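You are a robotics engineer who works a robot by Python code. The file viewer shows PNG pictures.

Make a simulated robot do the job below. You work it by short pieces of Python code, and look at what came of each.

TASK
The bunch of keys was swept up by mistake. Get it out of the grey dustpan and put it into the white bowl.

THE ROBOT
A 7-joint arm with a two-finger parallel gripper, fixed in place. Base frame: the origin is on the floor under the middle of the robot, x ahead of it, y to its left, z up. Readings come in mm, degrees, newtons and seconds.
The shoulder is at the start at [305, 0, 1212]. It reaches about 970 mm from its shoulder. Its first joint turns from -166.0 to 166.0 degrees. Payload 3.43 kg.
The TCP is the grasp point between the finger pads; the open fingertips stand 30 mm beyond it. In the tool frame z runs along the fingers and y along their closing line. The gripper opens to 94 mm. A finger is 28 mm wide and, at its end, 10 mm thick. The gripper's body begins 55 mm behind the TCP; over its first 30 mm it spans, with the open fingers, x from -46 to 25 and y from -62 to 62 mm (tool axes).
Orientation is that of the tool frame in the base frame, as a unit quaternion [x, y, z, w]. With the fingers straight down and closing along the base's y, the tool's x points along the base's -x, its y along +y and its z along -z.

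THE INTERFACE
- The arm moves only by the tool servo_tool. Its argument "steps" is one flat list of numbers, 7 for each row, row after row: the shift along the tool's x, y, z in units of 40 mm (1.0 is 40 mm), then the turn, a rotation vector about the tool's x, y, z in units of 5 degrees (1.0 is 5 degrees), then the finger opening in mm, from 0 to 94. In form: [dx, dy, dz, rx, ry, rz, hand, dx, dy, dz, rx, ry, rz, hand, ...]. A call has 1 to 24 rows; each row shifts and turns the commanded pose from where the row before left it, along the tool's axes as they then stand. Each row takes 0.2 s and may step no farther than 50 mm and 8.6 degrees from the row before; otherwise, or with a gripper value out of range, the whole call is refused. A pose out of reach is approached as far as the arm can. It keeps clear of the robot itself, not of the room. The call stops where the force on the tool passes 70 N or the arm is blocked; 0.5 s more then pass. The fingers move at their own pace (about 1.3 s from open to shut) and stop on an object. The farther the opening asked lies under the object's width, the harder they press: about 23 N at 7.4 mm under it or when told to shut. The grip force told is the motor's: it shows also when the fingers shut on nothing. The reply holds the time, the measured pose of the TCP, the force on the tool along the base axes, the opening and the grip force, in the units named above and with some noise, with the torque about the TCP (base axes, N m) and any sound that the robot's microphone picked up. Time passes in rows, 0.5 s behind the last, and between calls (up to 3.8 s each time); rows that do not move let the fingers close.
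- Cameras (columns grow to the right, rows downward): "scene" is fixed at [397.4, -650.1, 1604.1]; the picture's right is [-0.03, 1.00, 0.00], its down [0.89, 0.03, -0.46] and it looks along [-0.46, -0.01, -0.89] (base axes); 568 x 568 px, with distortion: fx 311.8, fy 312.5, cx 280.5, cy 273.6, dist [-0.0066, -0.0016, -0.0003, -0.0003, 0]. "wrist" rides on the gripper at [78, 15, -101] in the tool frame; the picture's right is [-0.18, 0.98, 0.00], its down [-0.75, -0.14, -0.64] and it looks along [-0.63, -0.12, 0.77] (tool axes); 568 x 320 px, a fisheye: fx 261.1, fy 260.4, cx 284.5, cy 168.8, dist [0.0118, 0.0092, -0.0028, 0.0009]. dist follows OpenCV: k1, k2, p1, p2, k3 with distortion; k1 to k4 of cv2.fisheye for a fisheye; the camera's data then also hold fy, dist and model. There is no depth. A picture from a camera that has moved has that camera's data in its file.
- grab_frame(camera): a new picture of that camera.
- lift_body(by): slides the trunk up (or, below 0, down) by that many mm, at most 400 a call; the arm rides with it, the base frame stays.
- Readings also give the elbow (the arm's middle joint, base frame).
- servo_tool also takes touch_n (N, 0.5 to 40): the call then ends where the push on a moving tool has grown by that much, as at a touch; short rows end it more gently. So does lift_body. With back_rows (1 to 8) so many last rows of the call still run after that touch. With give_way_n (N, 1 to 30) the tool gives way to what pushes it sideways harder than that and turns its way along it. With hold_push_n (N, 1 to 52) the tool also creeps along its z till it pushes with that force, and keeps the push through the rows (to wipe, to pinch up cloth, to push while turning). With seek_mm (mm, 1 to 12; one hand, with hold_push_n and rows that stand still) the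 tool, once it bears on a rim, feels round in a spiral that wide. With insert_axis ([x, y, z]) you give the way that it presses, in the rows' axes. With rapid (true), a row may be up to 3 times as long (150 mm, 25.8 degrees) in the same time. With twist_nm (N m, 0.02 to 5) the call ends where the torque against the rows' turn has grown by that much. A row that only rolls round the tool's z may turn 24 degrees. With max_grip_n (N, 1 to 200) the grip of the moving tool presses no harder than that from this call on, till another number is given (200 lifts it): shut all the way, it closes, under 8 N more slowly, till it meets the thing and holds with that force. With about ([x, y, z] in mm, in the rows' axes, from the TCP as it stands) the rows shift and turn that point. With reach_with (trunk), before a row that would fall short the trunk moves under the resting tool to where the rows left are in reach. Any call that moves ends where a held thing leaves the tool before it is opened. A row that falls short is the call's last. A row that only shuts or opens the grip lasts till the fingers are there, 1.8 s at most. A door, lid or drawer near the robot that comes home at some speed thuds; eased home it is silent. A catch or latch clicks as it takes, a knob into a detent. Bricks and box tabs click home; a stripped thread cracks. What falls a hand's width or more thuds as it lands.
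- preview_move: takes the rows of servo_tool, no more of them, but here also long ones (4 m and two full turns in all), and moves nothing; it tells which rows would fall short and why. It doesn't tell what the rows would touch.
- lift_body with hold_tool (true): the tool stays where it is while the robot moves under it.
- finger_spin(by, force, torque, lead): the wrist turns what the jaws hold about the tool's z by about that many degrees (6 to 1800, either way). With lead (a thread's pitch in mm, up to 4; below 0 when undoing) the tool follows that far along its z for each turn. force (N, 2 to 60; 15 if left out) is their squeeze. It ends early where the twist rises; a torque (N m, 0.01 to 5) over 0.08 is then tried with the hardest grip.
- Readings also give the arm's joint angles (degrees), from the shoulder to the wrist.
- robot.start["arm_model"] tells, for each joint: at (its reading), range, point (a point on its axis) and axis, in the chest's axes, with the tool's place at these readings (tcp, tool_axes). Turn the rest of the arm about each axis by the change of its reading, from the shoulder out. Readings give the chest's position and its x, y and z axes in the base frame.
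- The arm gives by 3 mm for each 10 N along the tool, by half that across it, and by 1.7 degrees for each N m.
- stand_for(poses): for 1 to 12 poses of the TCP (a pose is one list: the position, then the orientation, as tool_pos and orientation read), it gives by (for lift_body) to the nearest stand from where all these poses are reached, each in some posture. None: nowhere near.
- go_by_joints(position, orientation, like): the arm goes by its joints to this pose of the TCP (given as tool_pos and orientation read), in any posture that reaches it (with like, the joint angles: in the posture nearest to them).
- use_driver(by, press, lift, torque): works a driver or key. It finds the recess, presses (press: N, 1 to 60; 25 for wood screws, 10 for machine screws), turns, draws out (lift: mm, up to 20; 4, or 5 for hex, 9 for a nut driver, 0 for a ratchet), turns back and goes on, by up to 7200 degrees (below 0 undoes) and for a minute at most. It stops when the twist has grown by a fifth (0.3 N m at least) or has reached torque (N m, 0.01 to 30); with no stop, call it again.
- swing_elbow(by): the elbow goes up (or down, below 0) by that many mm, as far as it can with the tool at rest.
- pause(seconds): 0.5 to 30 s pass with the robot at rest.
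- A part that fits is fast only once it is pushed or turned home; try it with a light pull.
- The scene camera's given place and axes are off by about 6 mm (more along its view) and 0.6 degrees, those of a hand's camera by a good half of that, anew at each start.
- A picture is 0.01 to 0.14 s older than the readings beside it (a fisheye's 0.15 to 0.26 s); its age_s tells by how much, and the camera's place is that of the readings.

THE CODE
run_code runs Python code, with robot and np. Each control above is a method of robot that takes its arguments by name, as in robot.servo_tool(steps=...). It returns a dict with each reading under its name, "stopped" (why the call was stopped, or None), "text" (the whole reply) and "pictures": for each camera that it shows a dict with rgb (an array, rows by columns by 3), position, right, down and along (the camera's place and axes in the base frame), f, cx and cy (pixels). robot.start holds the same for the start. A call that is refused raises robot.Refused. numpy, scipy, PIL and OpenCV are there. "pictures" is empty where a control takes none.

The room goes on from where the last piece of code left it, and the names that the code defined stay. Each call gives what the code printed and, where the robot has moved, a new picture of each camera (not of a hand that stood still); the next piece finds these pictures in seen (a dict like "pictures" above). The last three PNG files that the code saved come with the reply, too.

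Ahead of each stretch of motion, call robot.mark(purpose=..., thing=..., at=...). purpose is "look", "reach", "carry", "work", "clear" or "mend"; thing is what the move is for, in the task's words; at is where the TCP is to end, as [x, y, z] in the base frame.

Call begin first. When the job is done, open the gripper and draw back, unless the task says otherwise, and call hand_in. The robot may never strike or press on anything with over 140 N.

Request:
begin()

```text
The code runs in /workdir/runs/start0.
time: 0.0
tool_pos: [-78.0, -496.0, 1116.3]
orientation: [0.0, 1.0, 0.001, -0.001]
ft_force: [-0.2, 0.5, -0.3]
torque: [0.04, 0.0, -0.03]
width: 93.8
grasp_force: 0.0
joint angles: [90.4, 107.5, 96.6, 79.0, 71.6, 87.1, 12.0]
elbow: [262.9, -383.7, 1330.8]
trunk travel left (down, up): [-327.0, 163.0]
chest position: [305.4, -0.4, 1210.9]
chest axes: [[1.0, 0.0004, -0.0008], [-0.0004, 1.0, 0.0009], [0.0008, -0.0009, 1.0]]
at 0 s; pictures: scene, wrist
```

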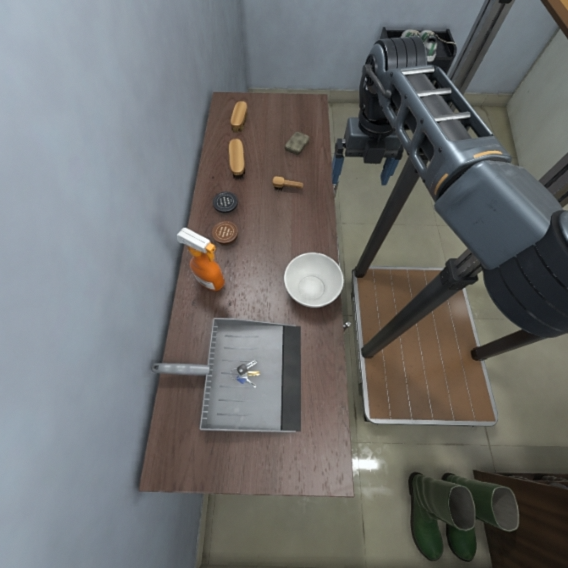

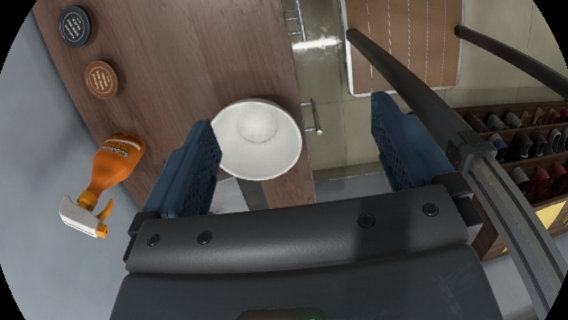

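```python
import cv2, numpy as np
from PIL import Image
st=robot.start
print({k:(v if k not in('pictures',) else None) for k,v in st.items()})
for n,p in st['pictures'].items():
    print(n,{k:v for k,v in p.items() if k!='rgb'})
def crop(p,box,s,name):
    im=Image.fromarray(p['rgb'] if isinstance(p,dict) else p).crop(box)
    im=im.resize((im.width*s,im.height*s),Image.BICUBIC); im.save(name)
S0=st['pictures']['scene']; W0=st['pictures']['wrist']
crop(S0,(140,230,360,450),5,'a.png')
crop(S0,(220,345,280,405),16,'b.png')
crop(W0,(0,0,568,320),2,'c.png')
```

```text
{'stopped': None, 'text': 'time: 0.0\ntool_pos: [-78.0, -496.0, 1116.3]\norientation: [0.0, 1.0, 0.001, -0.001]\nft_force: [-0.2, 0.5, -0.3]\ntorque: [0.04, 0.0, -0.03]\nwidth: 93.8\ngrasp_force: 0.0\njoint angles: [90.4, 107.5, 96.6, 79.0, 71.6, 87.1, 12.0]\nelbow: [262.9, -383.7, 1330.8]\ntrunk travel left (down, up): [-327.0, 163.0]\nchest position: [305.4, -0.4, 1210.9]\nchest axes: [[1.0, 0.0004, -0.0008], [-0.0004, 1.0, 0.0009], [0.0008, -0.0009, 1.0]]', 'time': 0.0, 'tool_pos': [-78.0, -496.0, 1116.3], 'orientation': [0.0, 1.0, 0.001, -0.001], 'ft_force': [-0.2, 0.5, -0.3], 'torque': [0.04, 0.0, -0.03], 'width': 93.8, 'grasp_force': 0.0, 'joint angles': [90.4, 107.5, 96.6, 79.0, 71.6, 87.1, 12.0], 'elbow': [262.9, -383.7, 1330.8], 'trunk travel left (down, up)': [-327.0, 163.0], 'chest position': [305.4, -0.4, 1210.9], 'chest axes': [[1.0, 0.0004, -0.0008], [-0.0004, 1.0, 0.0009], [0.0008, -0.0009, 1.0]], 'pictures': None, 'arm_model': {'at': [90.45, 107.48, 96.59, 79.04, 71.57, 87.1, 11.99], 'range': [[-164.0, 164.0], [-84.0, 124.0], [-147.0, 147.0], [2.0, 147.0], [-164.0, 164.0], [-115.0, 115.0], [-172.0, 172.0]], 'point': [[-1.0, 1.2, 101.1], [-0.9, 1.2, 1.1], [-1.9, -114.1, 37.5], [-42.8, -384.0,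 118.1], [-147.4, -444.1, 124.6], [-384.7, -494.5, 112.3], [-384.6, -494.6, 42.3]], 'axis': [[0.0008, -0.0009, -1.0], [-1.0, 0.0078, -0.0008], [-0.0077, -0.9535, 0.3012], [0.1132, -0.3001, -0.9472], [-0.9769, -0.2077, -0.0509], [0.2079, -0.9782, 0.0009], [0.0005, -0.0008, -1.0]], 'slides': [False, False, False, False, False, False, False], 'tcp': [-384.6, -494.7, -92.7], 'tool_axes': [[-1.0, -0.0001, -0.0005], [-0.0001, 1.0, -0.0008], [0.0005, -0.0008, -1.0]]}}
scene {'position': array([ 397.4, -650.1, 1604.1]), 'right': array([-0.0286,  0.9996,  0.    ]), 'down': array([ 0.8896,  0.0254, -0.4561]), 'along': array([-0.4559, -0.013 , -0.89  ]), 'f': 311.8, 'cx': 280.5, 'cy': 273.6, 'fy': 312.5, 'dist': array([-0.0066, -0.0016, -0.0003, -0.0003,  0.    ]), 'model': 'radial', 'age_s': 0.021}
wrist {'position': array([-156. , -481.7, 1218.9]), 'right': array([ 0.1836,  0.983 , -0.0018]), 'down': array([ 0.755 , -0.1397,  0.6406]), 'along': array([ 0.6294, -0.1189, -0.7679]), 'f': 261.1, 'cx': 284.5, 'cy': 168.8, 'fy': 260.4, 'dist': array([ 0.0118,  0.0092, -0.0028,  0.0009]), 'model': 'fisheye', 'age_s': 0.176}
at 0 s; pictures: a.png, b.png, c.png
```

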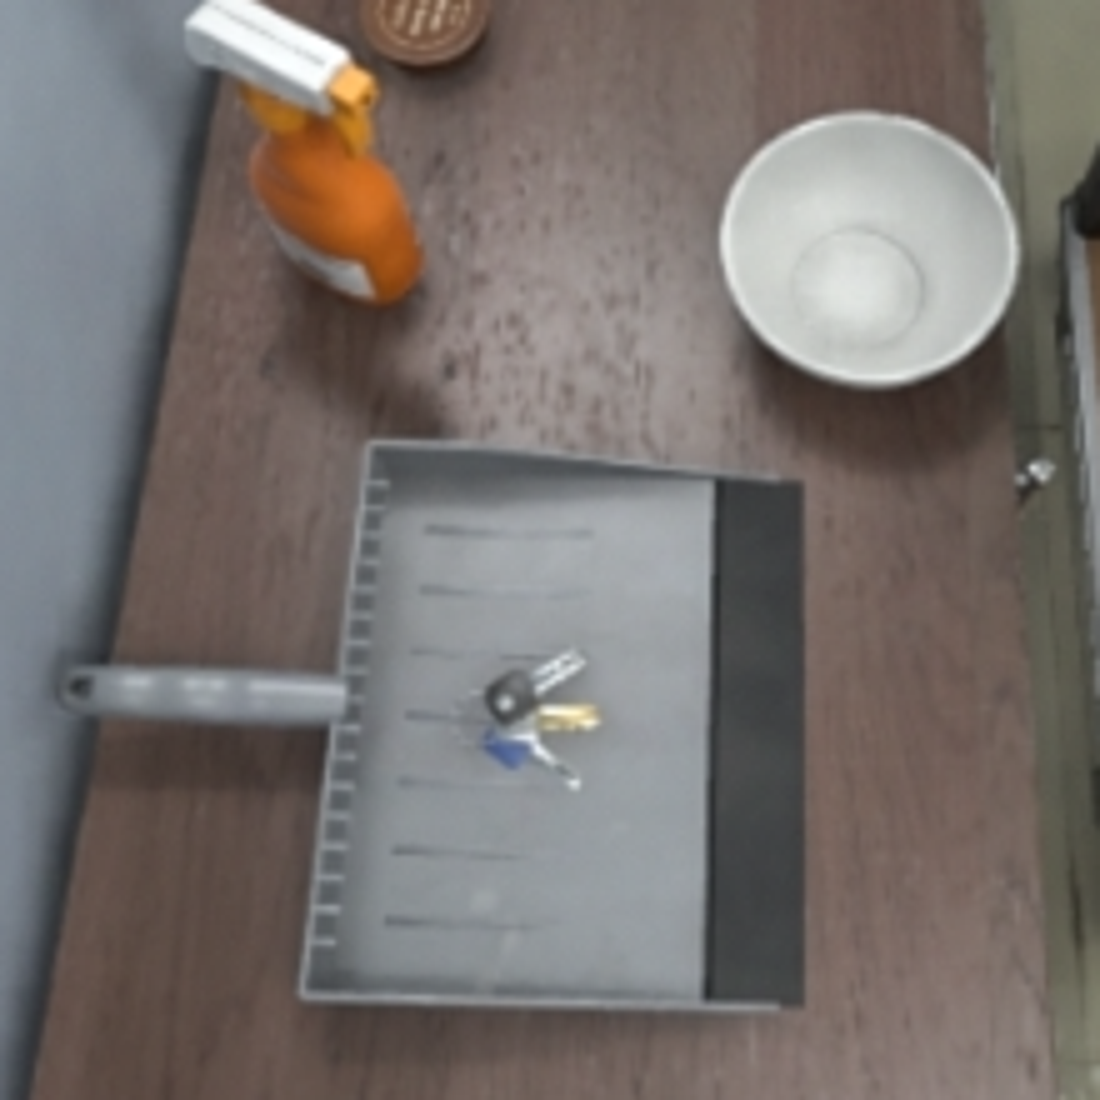

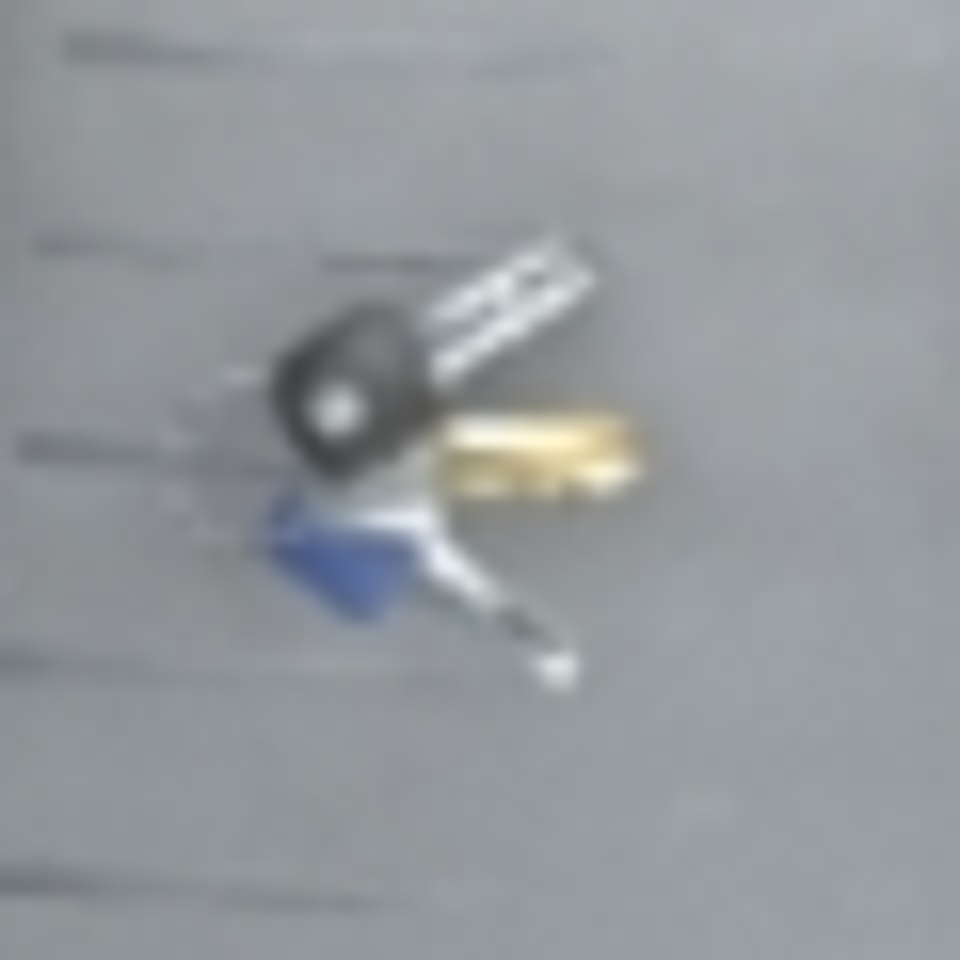

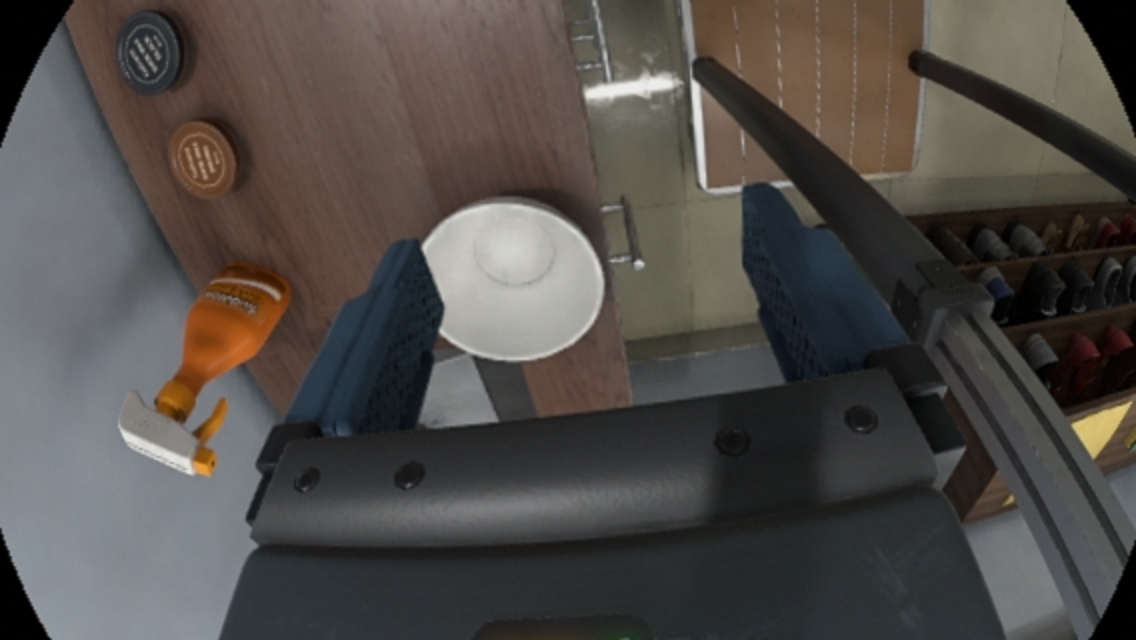

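```python
from scipy.spatial.transform import Rotation as R
def K(p): return np.array([[p['f'],0,p['cx']],[0,p['fy'],p['cy']],[0,0,1.]])
def ray(p,u,v):
    pt=np.array([[[u,v]]],float)
    if p['model']=='fisheye': n=cv2.fisheye.undistortPoints(pt,K(p),np.array(p['dist'],float))[0,0]
    else: n=cv2.undistortPoints(pt,K(p),np.array(p['dist'],float))[0,0]
    d=n[0]*p['right']+n[1]*p['down']+p['along']
    return np.array(p['position'],float),d/np.linalg.norm(d)
def onz(p,u,v,z):
    o,d=ray(p,u,v); return o+d*(z-o[2])/d[2]
def tri(*rs):
    A=np.zeros((3,3));b=np.zeros(3)
    for o,d in rs:
        M=np.eye(3)-np.outer(d,d);A+=M;b+=M@o
    x=np.linalg.solve(A,b)
    return x,[float(np.linalg.norm(np.cross(x-o,d))) for o,d in rs]
def proj(p,X):
    X=np.atleast_2d(np.array(X,float))-p['position']
    c=np.stack([X@p['right'],X@p['down'],X@p['along']],1)
    if p['model']=='fisheye': return cv2.fisheye.projectPoints(c[None],np.zeros(3),np.zeros(3),K(p),np.array(p['dist'],float))[0][0]
    return cv2.projectPoints(c,np.zeros(3),np.zeros(3),K(p),np.array(p['dist'],float))[0][:,0]
np.set_printoptions(precision=1,suppress=True)
for n,a,b in [('brown',(225,231.5),(100.5,79.5)),('black',(225,201.3),(73.5,26)),('bowlbottom',(311.4,287),(256.5,125)),('nozzle',(212,247),(103,231)),('pan corner',(300.3,325.8),(260,181.5))]:
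    print(n,tri(ray(S0,*a),ray(W0,*b)))
crop(S0,(200,180,260,250),12,'a.png')
crop(W0,(40,0,140,110),8,'b.png')
crop(W0,(190,85,330,225),7,'c.png')
```

```text
brown (array([-110.4, -818.1,  853.6]), [10.156419584931895, 10.156419584931808])
black (array([-219.1, -830. ,  852.4]), [12.011500338213603, 12.011500338213539])
bowlbottom (array([  47.9, -572.6,  844.6]), [4.948834206757725, 4.948834206757386])
nozzle (array([  57.2, -798.4, 1041. ]), [8.676078218064243, 8.676078218064411])
pan corner (array([ 161.1, -598.5,  856.4]), [9.642292285471125, 9.642292285470829])
at 0 s; pictures: a.png, b.png, c.png
```

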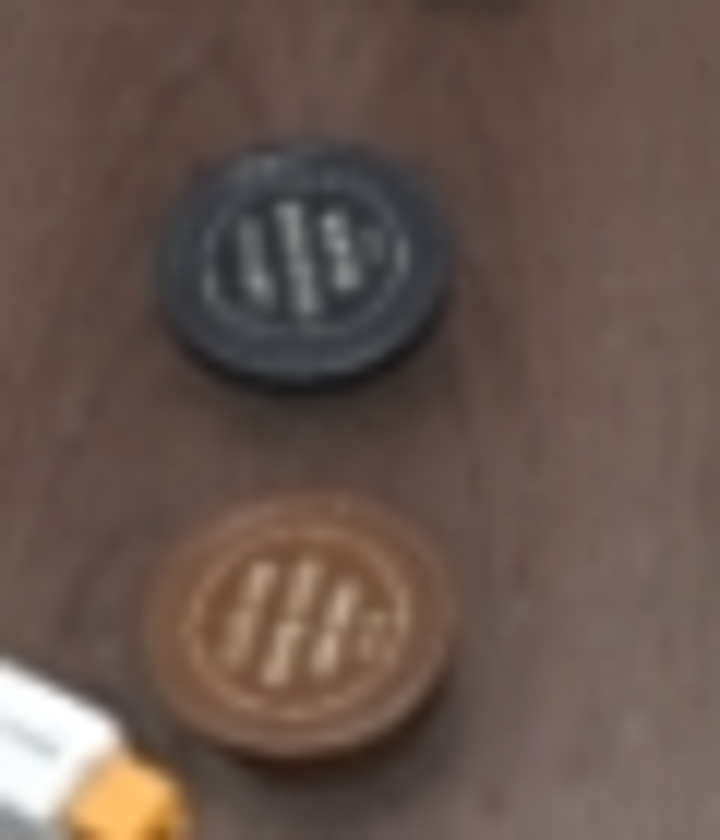

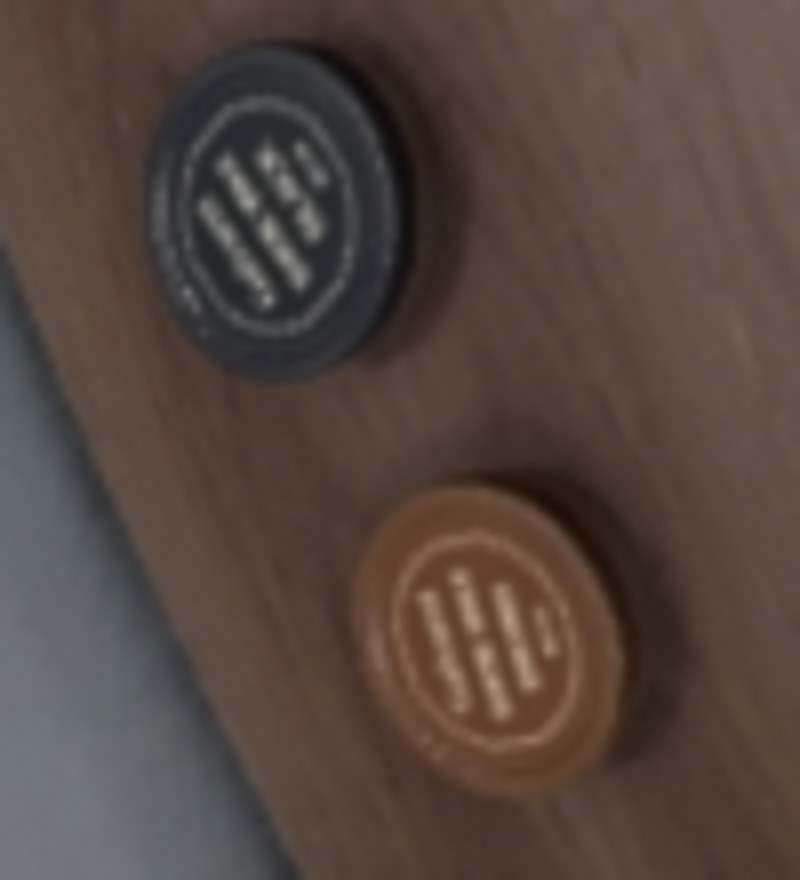

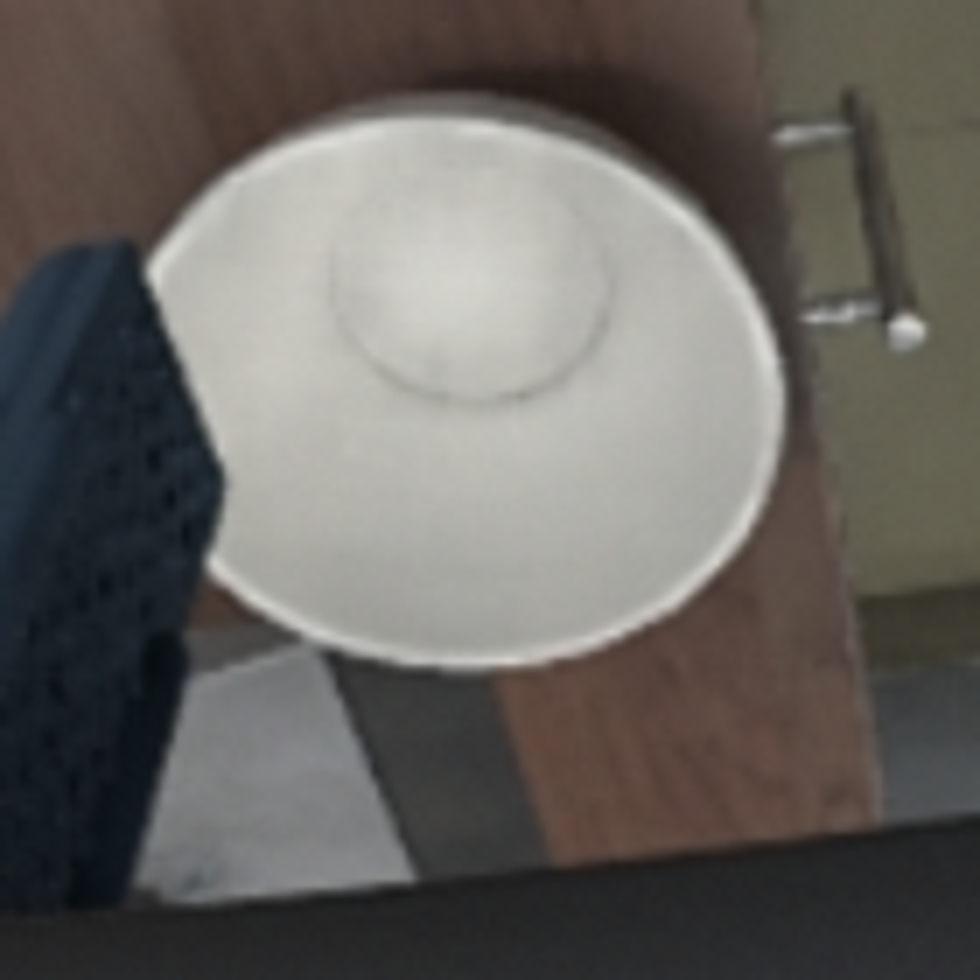

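```python
zt=836
for n,a,z in [('blackhead',(241.5,369),846),('blue',(241,380),842),('ring',(235,373),842),('tip1',(255.5,361),844),('tip2',(259.5,373),842),('tip3',(255,387),842),('lip a',(300.3,325.8),zt),('lip b',(300.3,431),zt),('back a',(213.5,318),zt+55),('back b',(200,429),zt+55),('bowl bottom',(311.4,287),zt+6),('rim l',(284,279),zt+70),('rim r',(343.5,280),zt+70),('rim t',(313,252),zt+70),('rim b',(314,307),zt+70),('tc1',(353,496),zt),('tc2',(139,491),zt),('tc3',(212,92),zt),('tc4',(328,94),zt)]:
    print(n,onz(S0,*a,z))
for n,a,z in [('bowl bottom',(256.8,124.5),zt+6),('rim t',(250,101),zt+70),('rim r',(302,142),zt+70),('rim b',(257,180.5),zt+70),('edge',(283,10),zt),('edge',(315,200),zt),('lip',(260,181.5),zt),('lip',(268,207),zt)]:
    print('W',n,onz(W0,*a,z))
```

```text
blackhead [ 264.5 -746.1  846. ]
blue [ 288.8 -745.6  842. ]
ring [ 273.4 -761.2  842. ]
tip1 [ 244.6 -714.4  844. ]
tip2 [ 271.7 -703.3  842. ]
tip3 [ 303.3 -711.9  842. ]
lip a [ 151.7 -606.6  836. ]
lip b [ 391.5 -606.6  836. ]
back a [ 156.  -817.6  891. ]
back b [ 394.2 -815.3  891. ]
bowl bottom [  45.  -577.1  842. ]
rim l [  54.6 -651.1  906. ]
rim r [  53.2 -502.9  906. ]
rim t [ -25.8 -577.4  906. ]
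rim b [ 126.8 -577.9  906. ]
tc1 [ 507.1 -499.2  836. ]
tc2 [ 511.5 -936.7  836. ]
tc3 [-793.  -954.9  836. ]
tc4 [-793.5 -496.9  836. ]
W bowl bottom [  49.8 -567.7  842. ]
W rim t [ -22.  -553.4  906. ]
W rim r [  55.4 -496.   906. ]
W rim b [ 116.8 -578.8  906. ]
W edge [-123.  -490.7  836. ]
W edge [ 255.5 -492.7  836. ]
W lip [ 181.5 -595.2  836. ]
W lip [ 259.  -596.7  836. ]
at 0 s; pictures: none, as the robot has not moved
```

```python
def Rdown(xang):
    a=np.radians(xang); x=np.array([np.cos(a),np.sin(a),0]); z=np.array([0,0,-1.]); return R.from_matrix(np.stack([x,np.cross(z,x),z],1))
def rows_from(p0,R0,poses):
    out=[];p=np.array(p0,float);Rr=R0
    for q,Rq,h in poses:
        d=Rr.inv().apply(np.array(q)-p); rv=np.degrees((Rr.inv()*Rq).as_rotvec())
        assert np.linalg.norm(d)<50 and np.linalg.norm(rv)<8.6,(d,rv)
        out+= list(d/40)+list(rv/5)+[float(h)]; p=np.array(q,float);Rr=Rq
    return [float(v) for v in out]
def ease(n):
    t=np.arange(1,n+1)/n; return 0.35*t+0.65*(3*t*t-2*t**3)
def line(p0,R0,p1,R1,h,n,ctrl=None):
    p0=np.array(p0,float);p1=np.array(p1,float); rv=(R0.inv()*R1).as_rotvec()
    c=(p0+p1)/2 if ctrl is None else np.array(ctrl,float)
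    return [((1-s)**2*p0+2*s*(1-s)*c+s*s*p1,R0*R.from_rotvec(rv*s),h) for s in ease(n)]
def pose(r): return np.array(r['tool_pos'],float),R.from_quat(r['orientation'])
last=st
p0,R0=pose(last)
tgt=[275,-738,990]
steps=rows_from(p0,R0,line(p0,R0,tgt,Rdown(90),70,18,ctrl=[170,-620,1100]))
print(robot.preview_move(steps=steps)['text'])
print(robot.stand_for(poses=[[275,-742,868]+list(Rdown(90).as_quat()),[50,-573,900]+list(Rdown(90).as_quat())]))
```

```text
every row is in reach
{'stopped': None, 'text': 'by: None', 'by': None, 'pictures': {}}
at 0 s; pictures: scene, wrist
```

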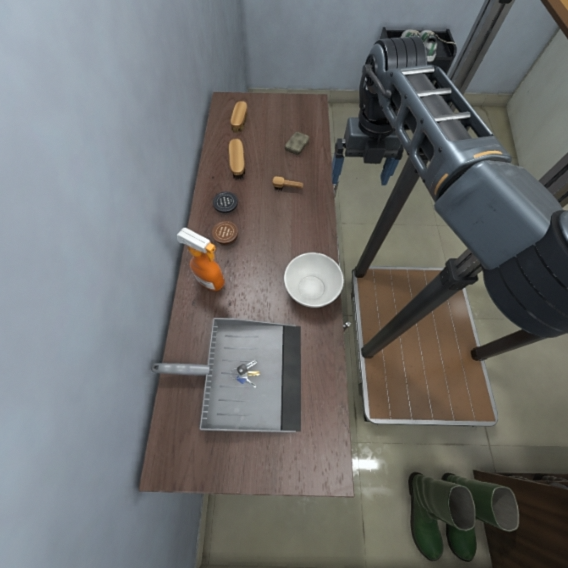

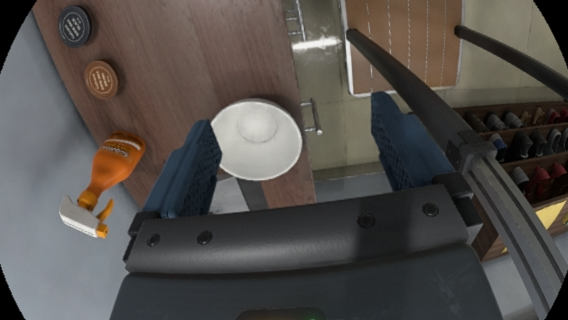

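```python
q=[float(v) for v in Rdown(90).as_quat()]
print(q)
for P in ([275,-742,868],[50,-573,900],[275,-738,990],[275,-730,868]):
    print(P,robot.stand_for(poses=[P+q])['text'])
s2=steps+[0,0,125/40,0,0,0,70]
print(robot.preview_move(steps=s2)['text'])
s3=s2+[0,0,-125/40,0,0,0,70]+[165/40,-225/40,0,0,0,0,70]+[0,0,90/40,0,0,0,70]
print(robot.preview_move(steps=s3)['text'])
print(Rdown(90).as_matrix())
```

```text
[0.7071067811865475, 0.7071067811865475, 0.0, 0.0]
[275, -742, 868] by: None
[50, -573, 900] by: -100.0
[275, -738, 990] by: None
[275, -730, 868] by: None
every row is in reach
every row is in reach
[[ 0.  1.  0.]
 [ 1.  0.  0.]
 [ 0.  0. -1.]]
at 0 s; pictures: scene, wrist
```

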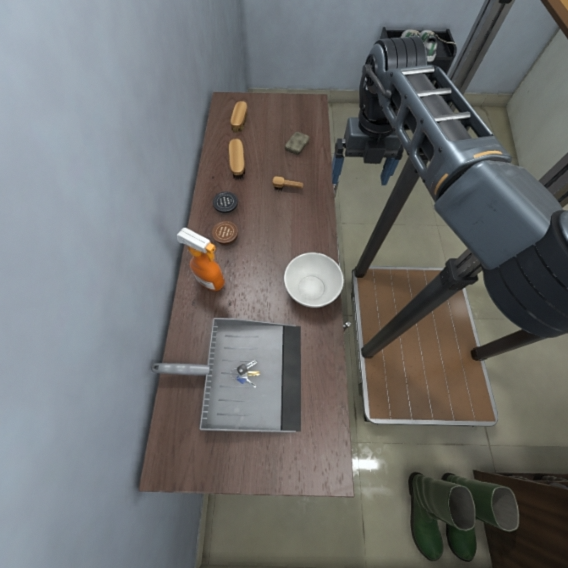

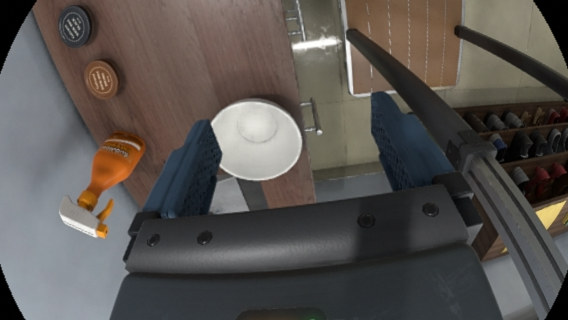

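```python
for dy,dz in [(10,125),(20,125),(30,125),(45,125),(10,145),(20,145)]:
    print(dy,dz,robot.preview_move(steps=steps+[-dy/40,0,dz/40,0,0,0,70])['text'])
```

```text
10 125 every row is in reach
20 125 would fall short: row 19 (row 19: the arm is stretched; short by 18.0 mm and 0.0 degrees; the last pose is in reach with the trunk moved by -50.0 mm; with reach_with the robot looks for a place from which the rows are in reach)
30 125 would fall short: row 19 (row 19: the arm is stretched; short by 41.0 mm and 0.0 degrees; no clear posture reaches the last pose from here; it does with the tool turned by [-30.0, 0.0, 0.0] degrees about the base axes; with reach_with the robot looks for a place from which the rows are in reach)
45 125 would fall short: row 19 (row 19: joint 7 at its end (1 is at the shoulder); short by 67.0 mm and 0.0 degrees; no clear posture reaches the last pose from here; it does with the tool turned by [-30.0, 0.0, 0.0] degrees about the base axes; with reach_with the robot looks for a place from which the rows are in reach)
10 145 every row is in reach
20 145 would fall short: row 19 (row 19: joint 7 at its end (1 is at the shoulder); short by 30.0 mm and 0.0 degrees; the last pose is in reach with the trunk moved by -100.0 mm; with reach_with the robot looks for a place from which the rows are in reach)
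at 0 s; pictures: scene, wrist
```

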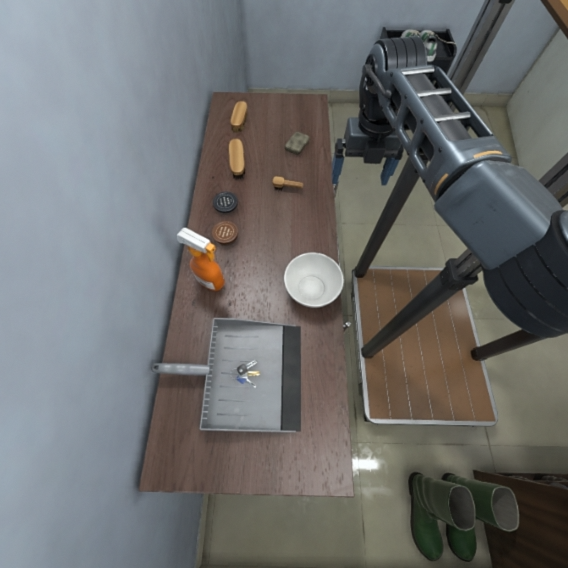

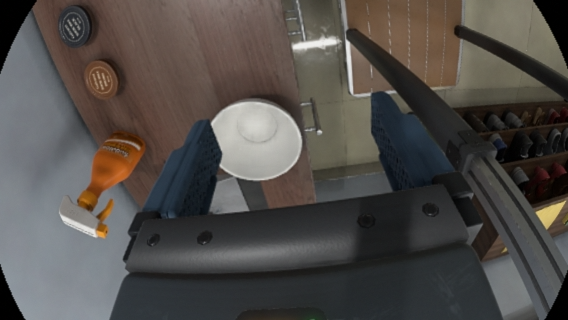

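```python
def Rg(xang,tilt): return R.from_euler('x',-tilt,degrees=True)*Rdown(xang)
print(Rg(270,5).as_matrix()*100)
for tilt in (0,4,7):
    Rt=Rg(270,tilt)
    base=rows_from(p0,R0,line(p0,R0,tgt,Rt,70,18,ctrl=[170,-620,1100]))
    for P in ([275,-745,862],[275,-755,862],[275,-765,862],[275,-775,862]):
        d=Rt.inv().apply(np.array(P)-np.array(tgt))/40
        print(tilt,P,robot.preview_move(steps=base+[float(v) for v in d]+[0,0,0,70])['text'][:110])
```

```text
[[  -0.  -100.     0. ]
 [ -99.6    0.    -8.7]
 [   8.7   -0.   -99.6]]
0 [275, -745, 862] every row is in reach
0 [275, -755, 862] would fall short: row 19 (row 19: the arm is stretched; short by 11.0 mm and 0.0 degrees; the last pose is in 
0 [275, -765, 862] would fall short: row 19 (row 19: the arm is stretched; short by 36.0 mm and 0.0 degrees; the last pose is in 
0 [275, -775, 862] would fall short: row 19 (row 19: the arm is stretched; short by 56.0 mm and 0.0 degrees; no clear posture rea
4 [275, -745, 862] every row is in reach
4 [275, -755, 862] every row is in reach
4 [275, -765, 862] every row is in reach
4 [275, -775, 862] would fall short: row 19 (row 19: the arm is stretched; short by 21.0 mm and 0.0 degrees; the last pose is in 
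7 [275, -745, 862] every row is in reach
7 [275, -755, 862] every row is in reach
7 [275, -765, 862] every row is in reach
7 [275, -775, 862] every row is in reach
at 0 s; pictures: scene, wrist
```

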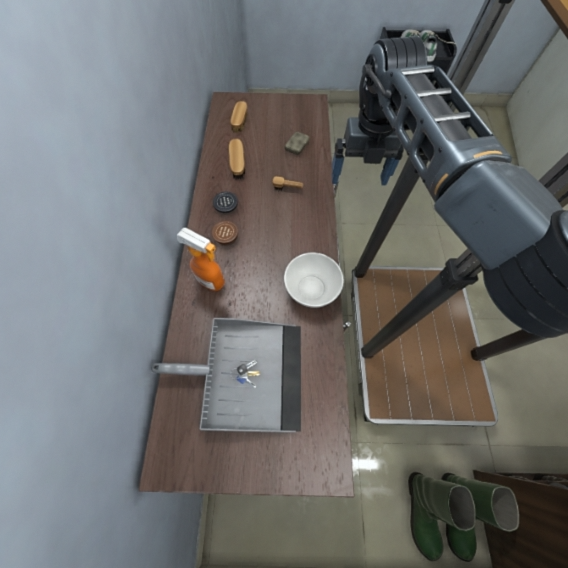

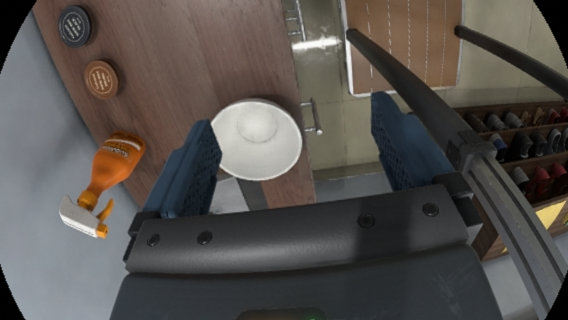

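```python
tgt=[275,-733,970]
Rt=Rg(270,4)
steps=rows_from(p0,R0,line(p0,R0,tgt,Rt,72,18,ctrl=[190,-630,1090]))
robot.mark(purpose="reach",thing="bunch of keys",at=[275,-742,870])
last=robot.servo_tool(steps=steps)
print(last['text'])
W1=robot.grab_frame(camera='wrist')['pictures']['wrist']
crop(W1,(140,0,420,200),4,'a.png')
```

```text
time: 4.9
tool_pos: [274.9, -733.4, 973.2]
orientation: [-0.705, 0.708, -0.024, -0.024]
ft_force: [0.0, -0.6, 0.7]
torque: [0.03, -0.02, 0.0]
width: 72.1
grasp_force: 0.1
joint angles: [69.6, 95.3, 108.4, 51.5, 76.1, 75.6, -28.9]
elbow: [409.9, -390.6, 1235.0]
joints allow a turn about the tool's z of: [200.0, -150.0]
trunk travel left (down, up): [-327.0, 163.0]
chest position: [305.9, -0.8, 1210.8]
chest axes: [[1.0, 0.0, -0.0011], [0.0, 1.0, 0.0012], [0.0011, -0.0012, 1.0]]
at 5 s; pictures: scene, wrist, a.png
```

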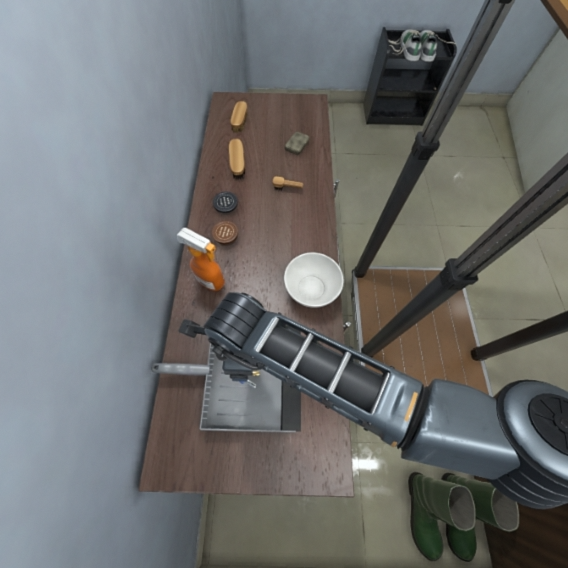

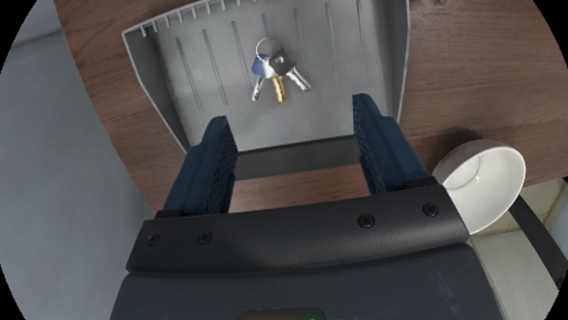

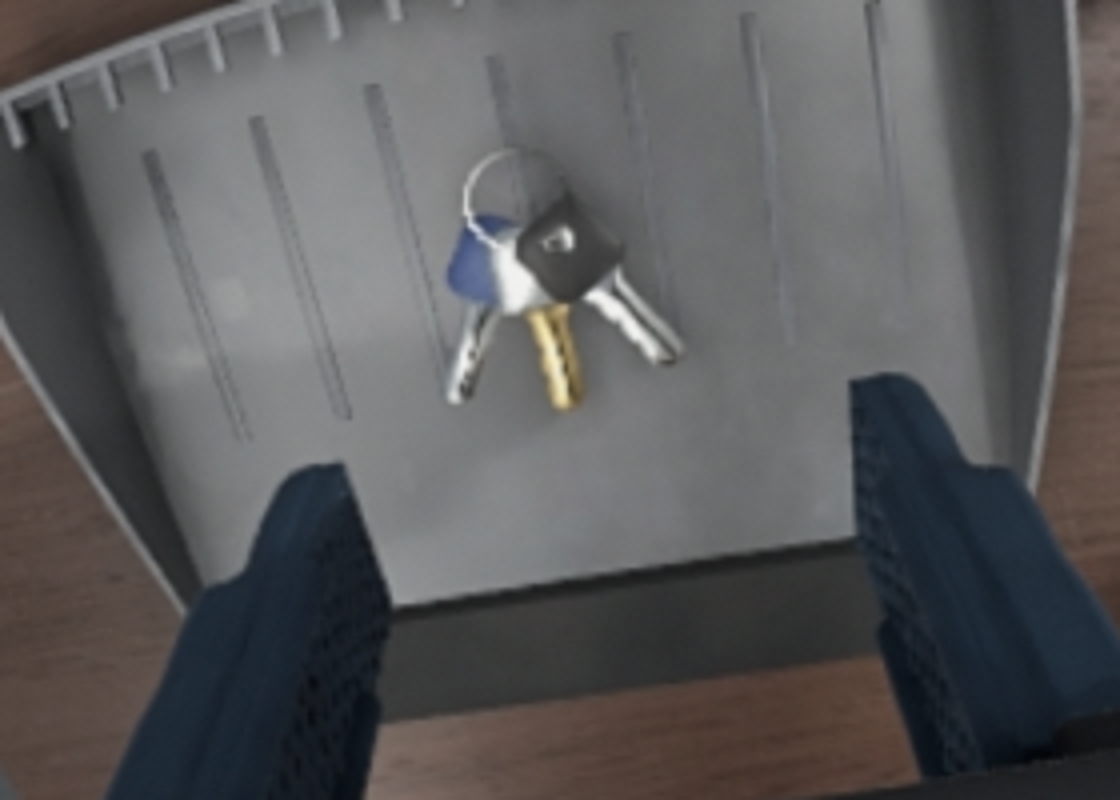

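```python
print({k:v for k,v in W1.items() if k!='rgb'})
fr=[robot.grab_frame(camera='wrist')['pictures']['wrist'] for i in range(4)]
W1=dict(fr[-1]); W1['rgb']=np.mean([f['rgb'] for f in fr],0).astype(np.uint8)
print([f['position'] for f in fr])
def top(p,z,x0,x1,y0,y1,s,name,grid=10,marks=()):
    xs=np.arange(x0,x1,1/s); ys=np.arange(y1,y0,-1/s)
    X,Y=np.meshgrid(xs,ys); uv=proj(p,np.stack([X.ravel(),Y.ravel(),np.full(X.size,z)],1)).reshape(X.shape+(2,)).astype(np.float32)
    im=cv2.remap(p['rgb'],uv[...,0],uv[...,1],cv2.INTER_CUBIC).copy(); ov=im.copy()
    for x in range(int(np.ceil(x0/grid))*grid,x1,grid):
        c=int((x-x0)*s); cv2.line(ov,(c,0),(c,im.shape[0]),(0,255,0),1); cv2.putText(im,str(x),(c+2,12),0,0.4,(255,255,0),1); cv2.putText(ov,str(x),(c+2,12),0,0.4,(255,255,0),1)
    for y in range(int(np.ceil(y0/grid))*grid,y1,grid):
        c=int((y1-y)*s); cv2.line(ov,(0,c),(im.shape[1],c),(0,255,0),1); cv2.putText(im,str(y),(2,c-2),0,0.4,(255,255,0),1); cv2.putText(ov,str(y),(2,c-2),0,0.4,(255,255,0),1)
    im=cv2.addWeighted(im,0.75,ov,0.25,0)
    for m in marks: cv2.circle(im,(int((m[0]-x0)*s),int((y1-m[1])*s)),3,(255,0,0),-1)
    Image.fromarray(im).save(name)
top(W1,842,225,325,-790,-690,9,'a.png')
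top(S0,842,225,325,-790,-690,9,'b.png')
crop(W1,(235,28,325,112),11,'c.png')
def w(u,v): return (140+u/4-0.5+0.125,v/4-0.5+0.125)
def s_(u,v): return (220+u/16-0.5,345+v/16-0.5)
for n,a,b in [('hole',s_(338,408),w(560,238)),('tip1',s_(575,258),w(672,358)),('tip2',s_(640,455),w(567,410)),('tip3',s_(565,678),w(456,403))]:
    print(n,tri(ray(S0,*a),ray(W1,*b)))
```

```text
{'position': array([ 258.9, -803. , 1078.2]), 'right': array([-1. ,  0.2, -0. ]), 'down': array([0.1, 0.8, 0.6]), 'along': array([ 0.1,  0.6, -0.8]), 'f': 261.1, 'cx': 284.5, 'cy': 168.8, 'fy': 260.4, 'dist': array([ 0.,  0., -0.,  0.]), 'model': 'fisheye', 'age_s': 0.178}
[array([ 258.9, -803. , 1078.2]), array([ 258.9, -803. , 1078.2]), array([ 258.9, -803. , 1078.2]), array([ 258.9, -803. , 1078.2])]
hole (array([ 270.9, -751.7,  842.6]), [5.6830737572211465, 5.6830737572211945])
tip1 (array([ 249.1, -717.6,  839. ]), [6.822898098422558, 6.822898098422604])
tip2 (array([ 276.8, -707.1,  836.5]), [6.990576690269628, 6.990576690269389])
tip3 (array([ 305.8, -715.4,  836.4]), [4.323527646305822, 4.323527646305731])
at 5 s; pictures: a.png, b.png, c.png
```

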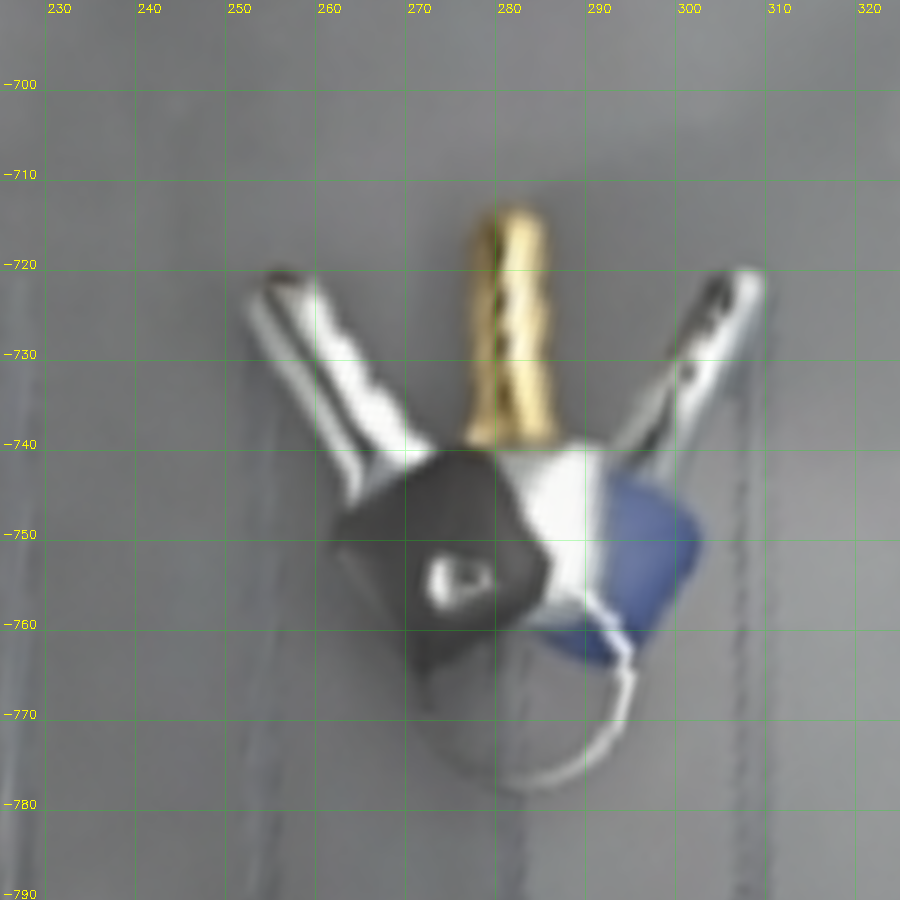

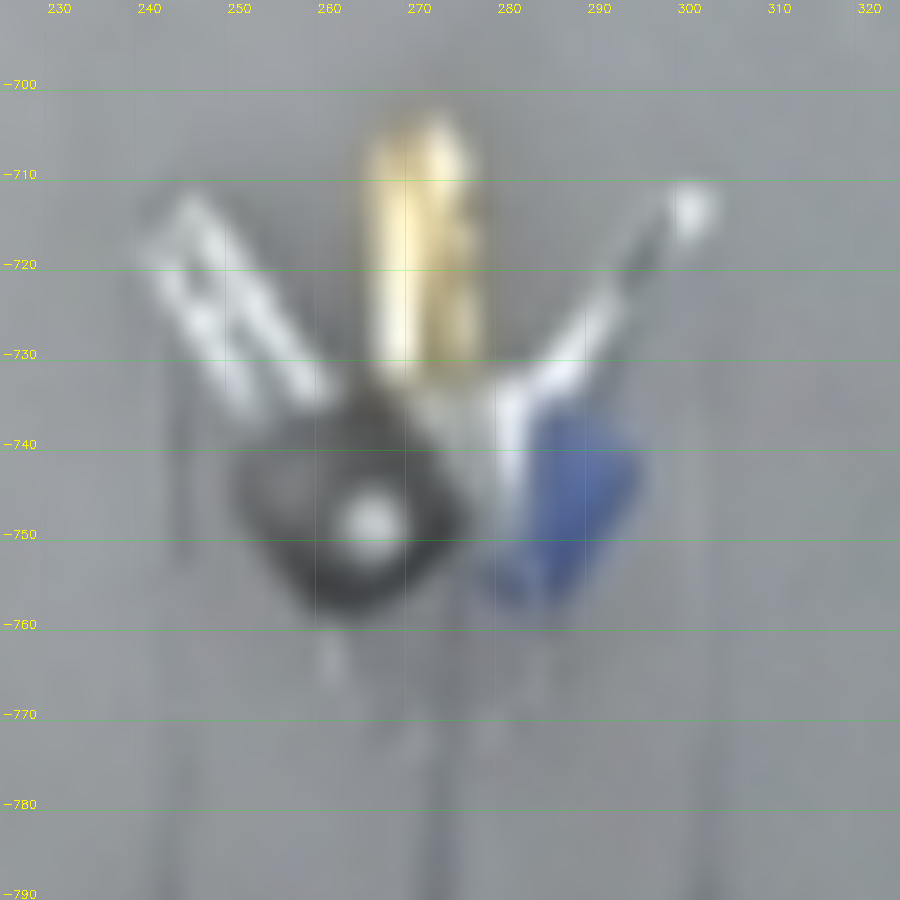

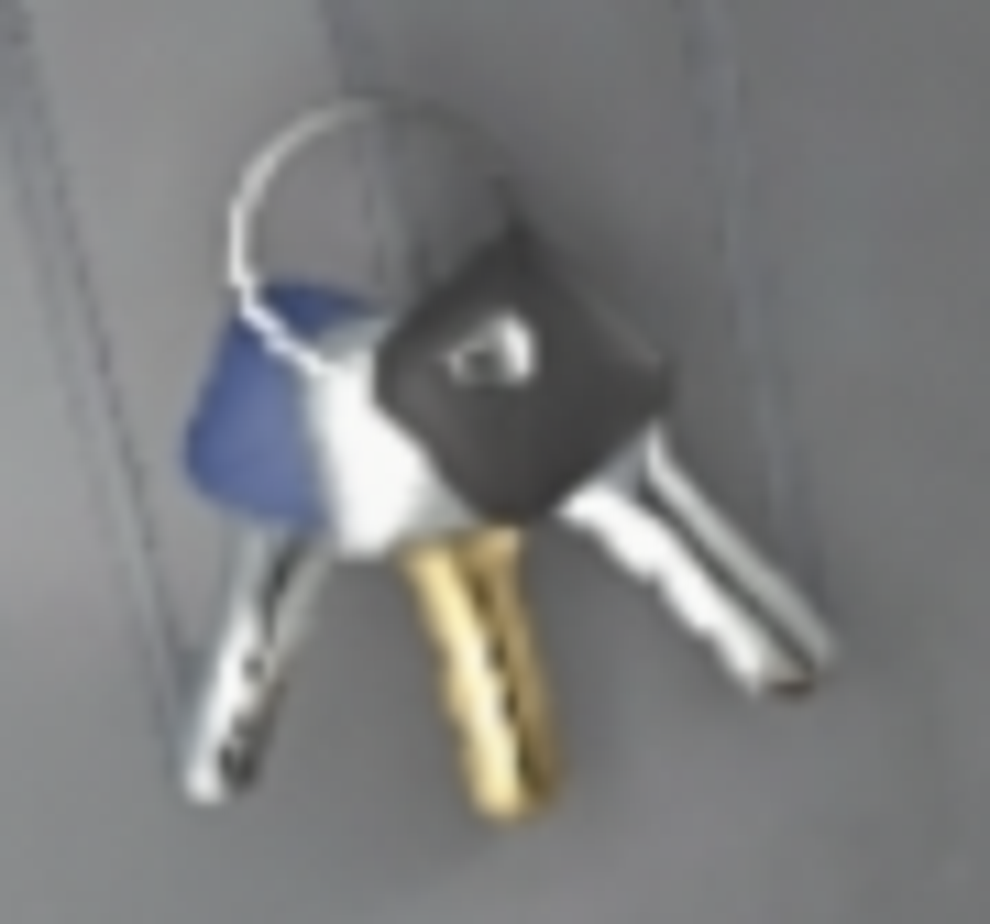

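```python
top(W1,818,130,420,-850,-580,4,'a.png',grid=20)
top(S0,818,130,420,-850,-580,4,'b.png',grid=20)
crop(W1,(100,0,568,250),3,'c.png')
```

```text
at 5 s; pictures: a.png, b.png, c.png
```

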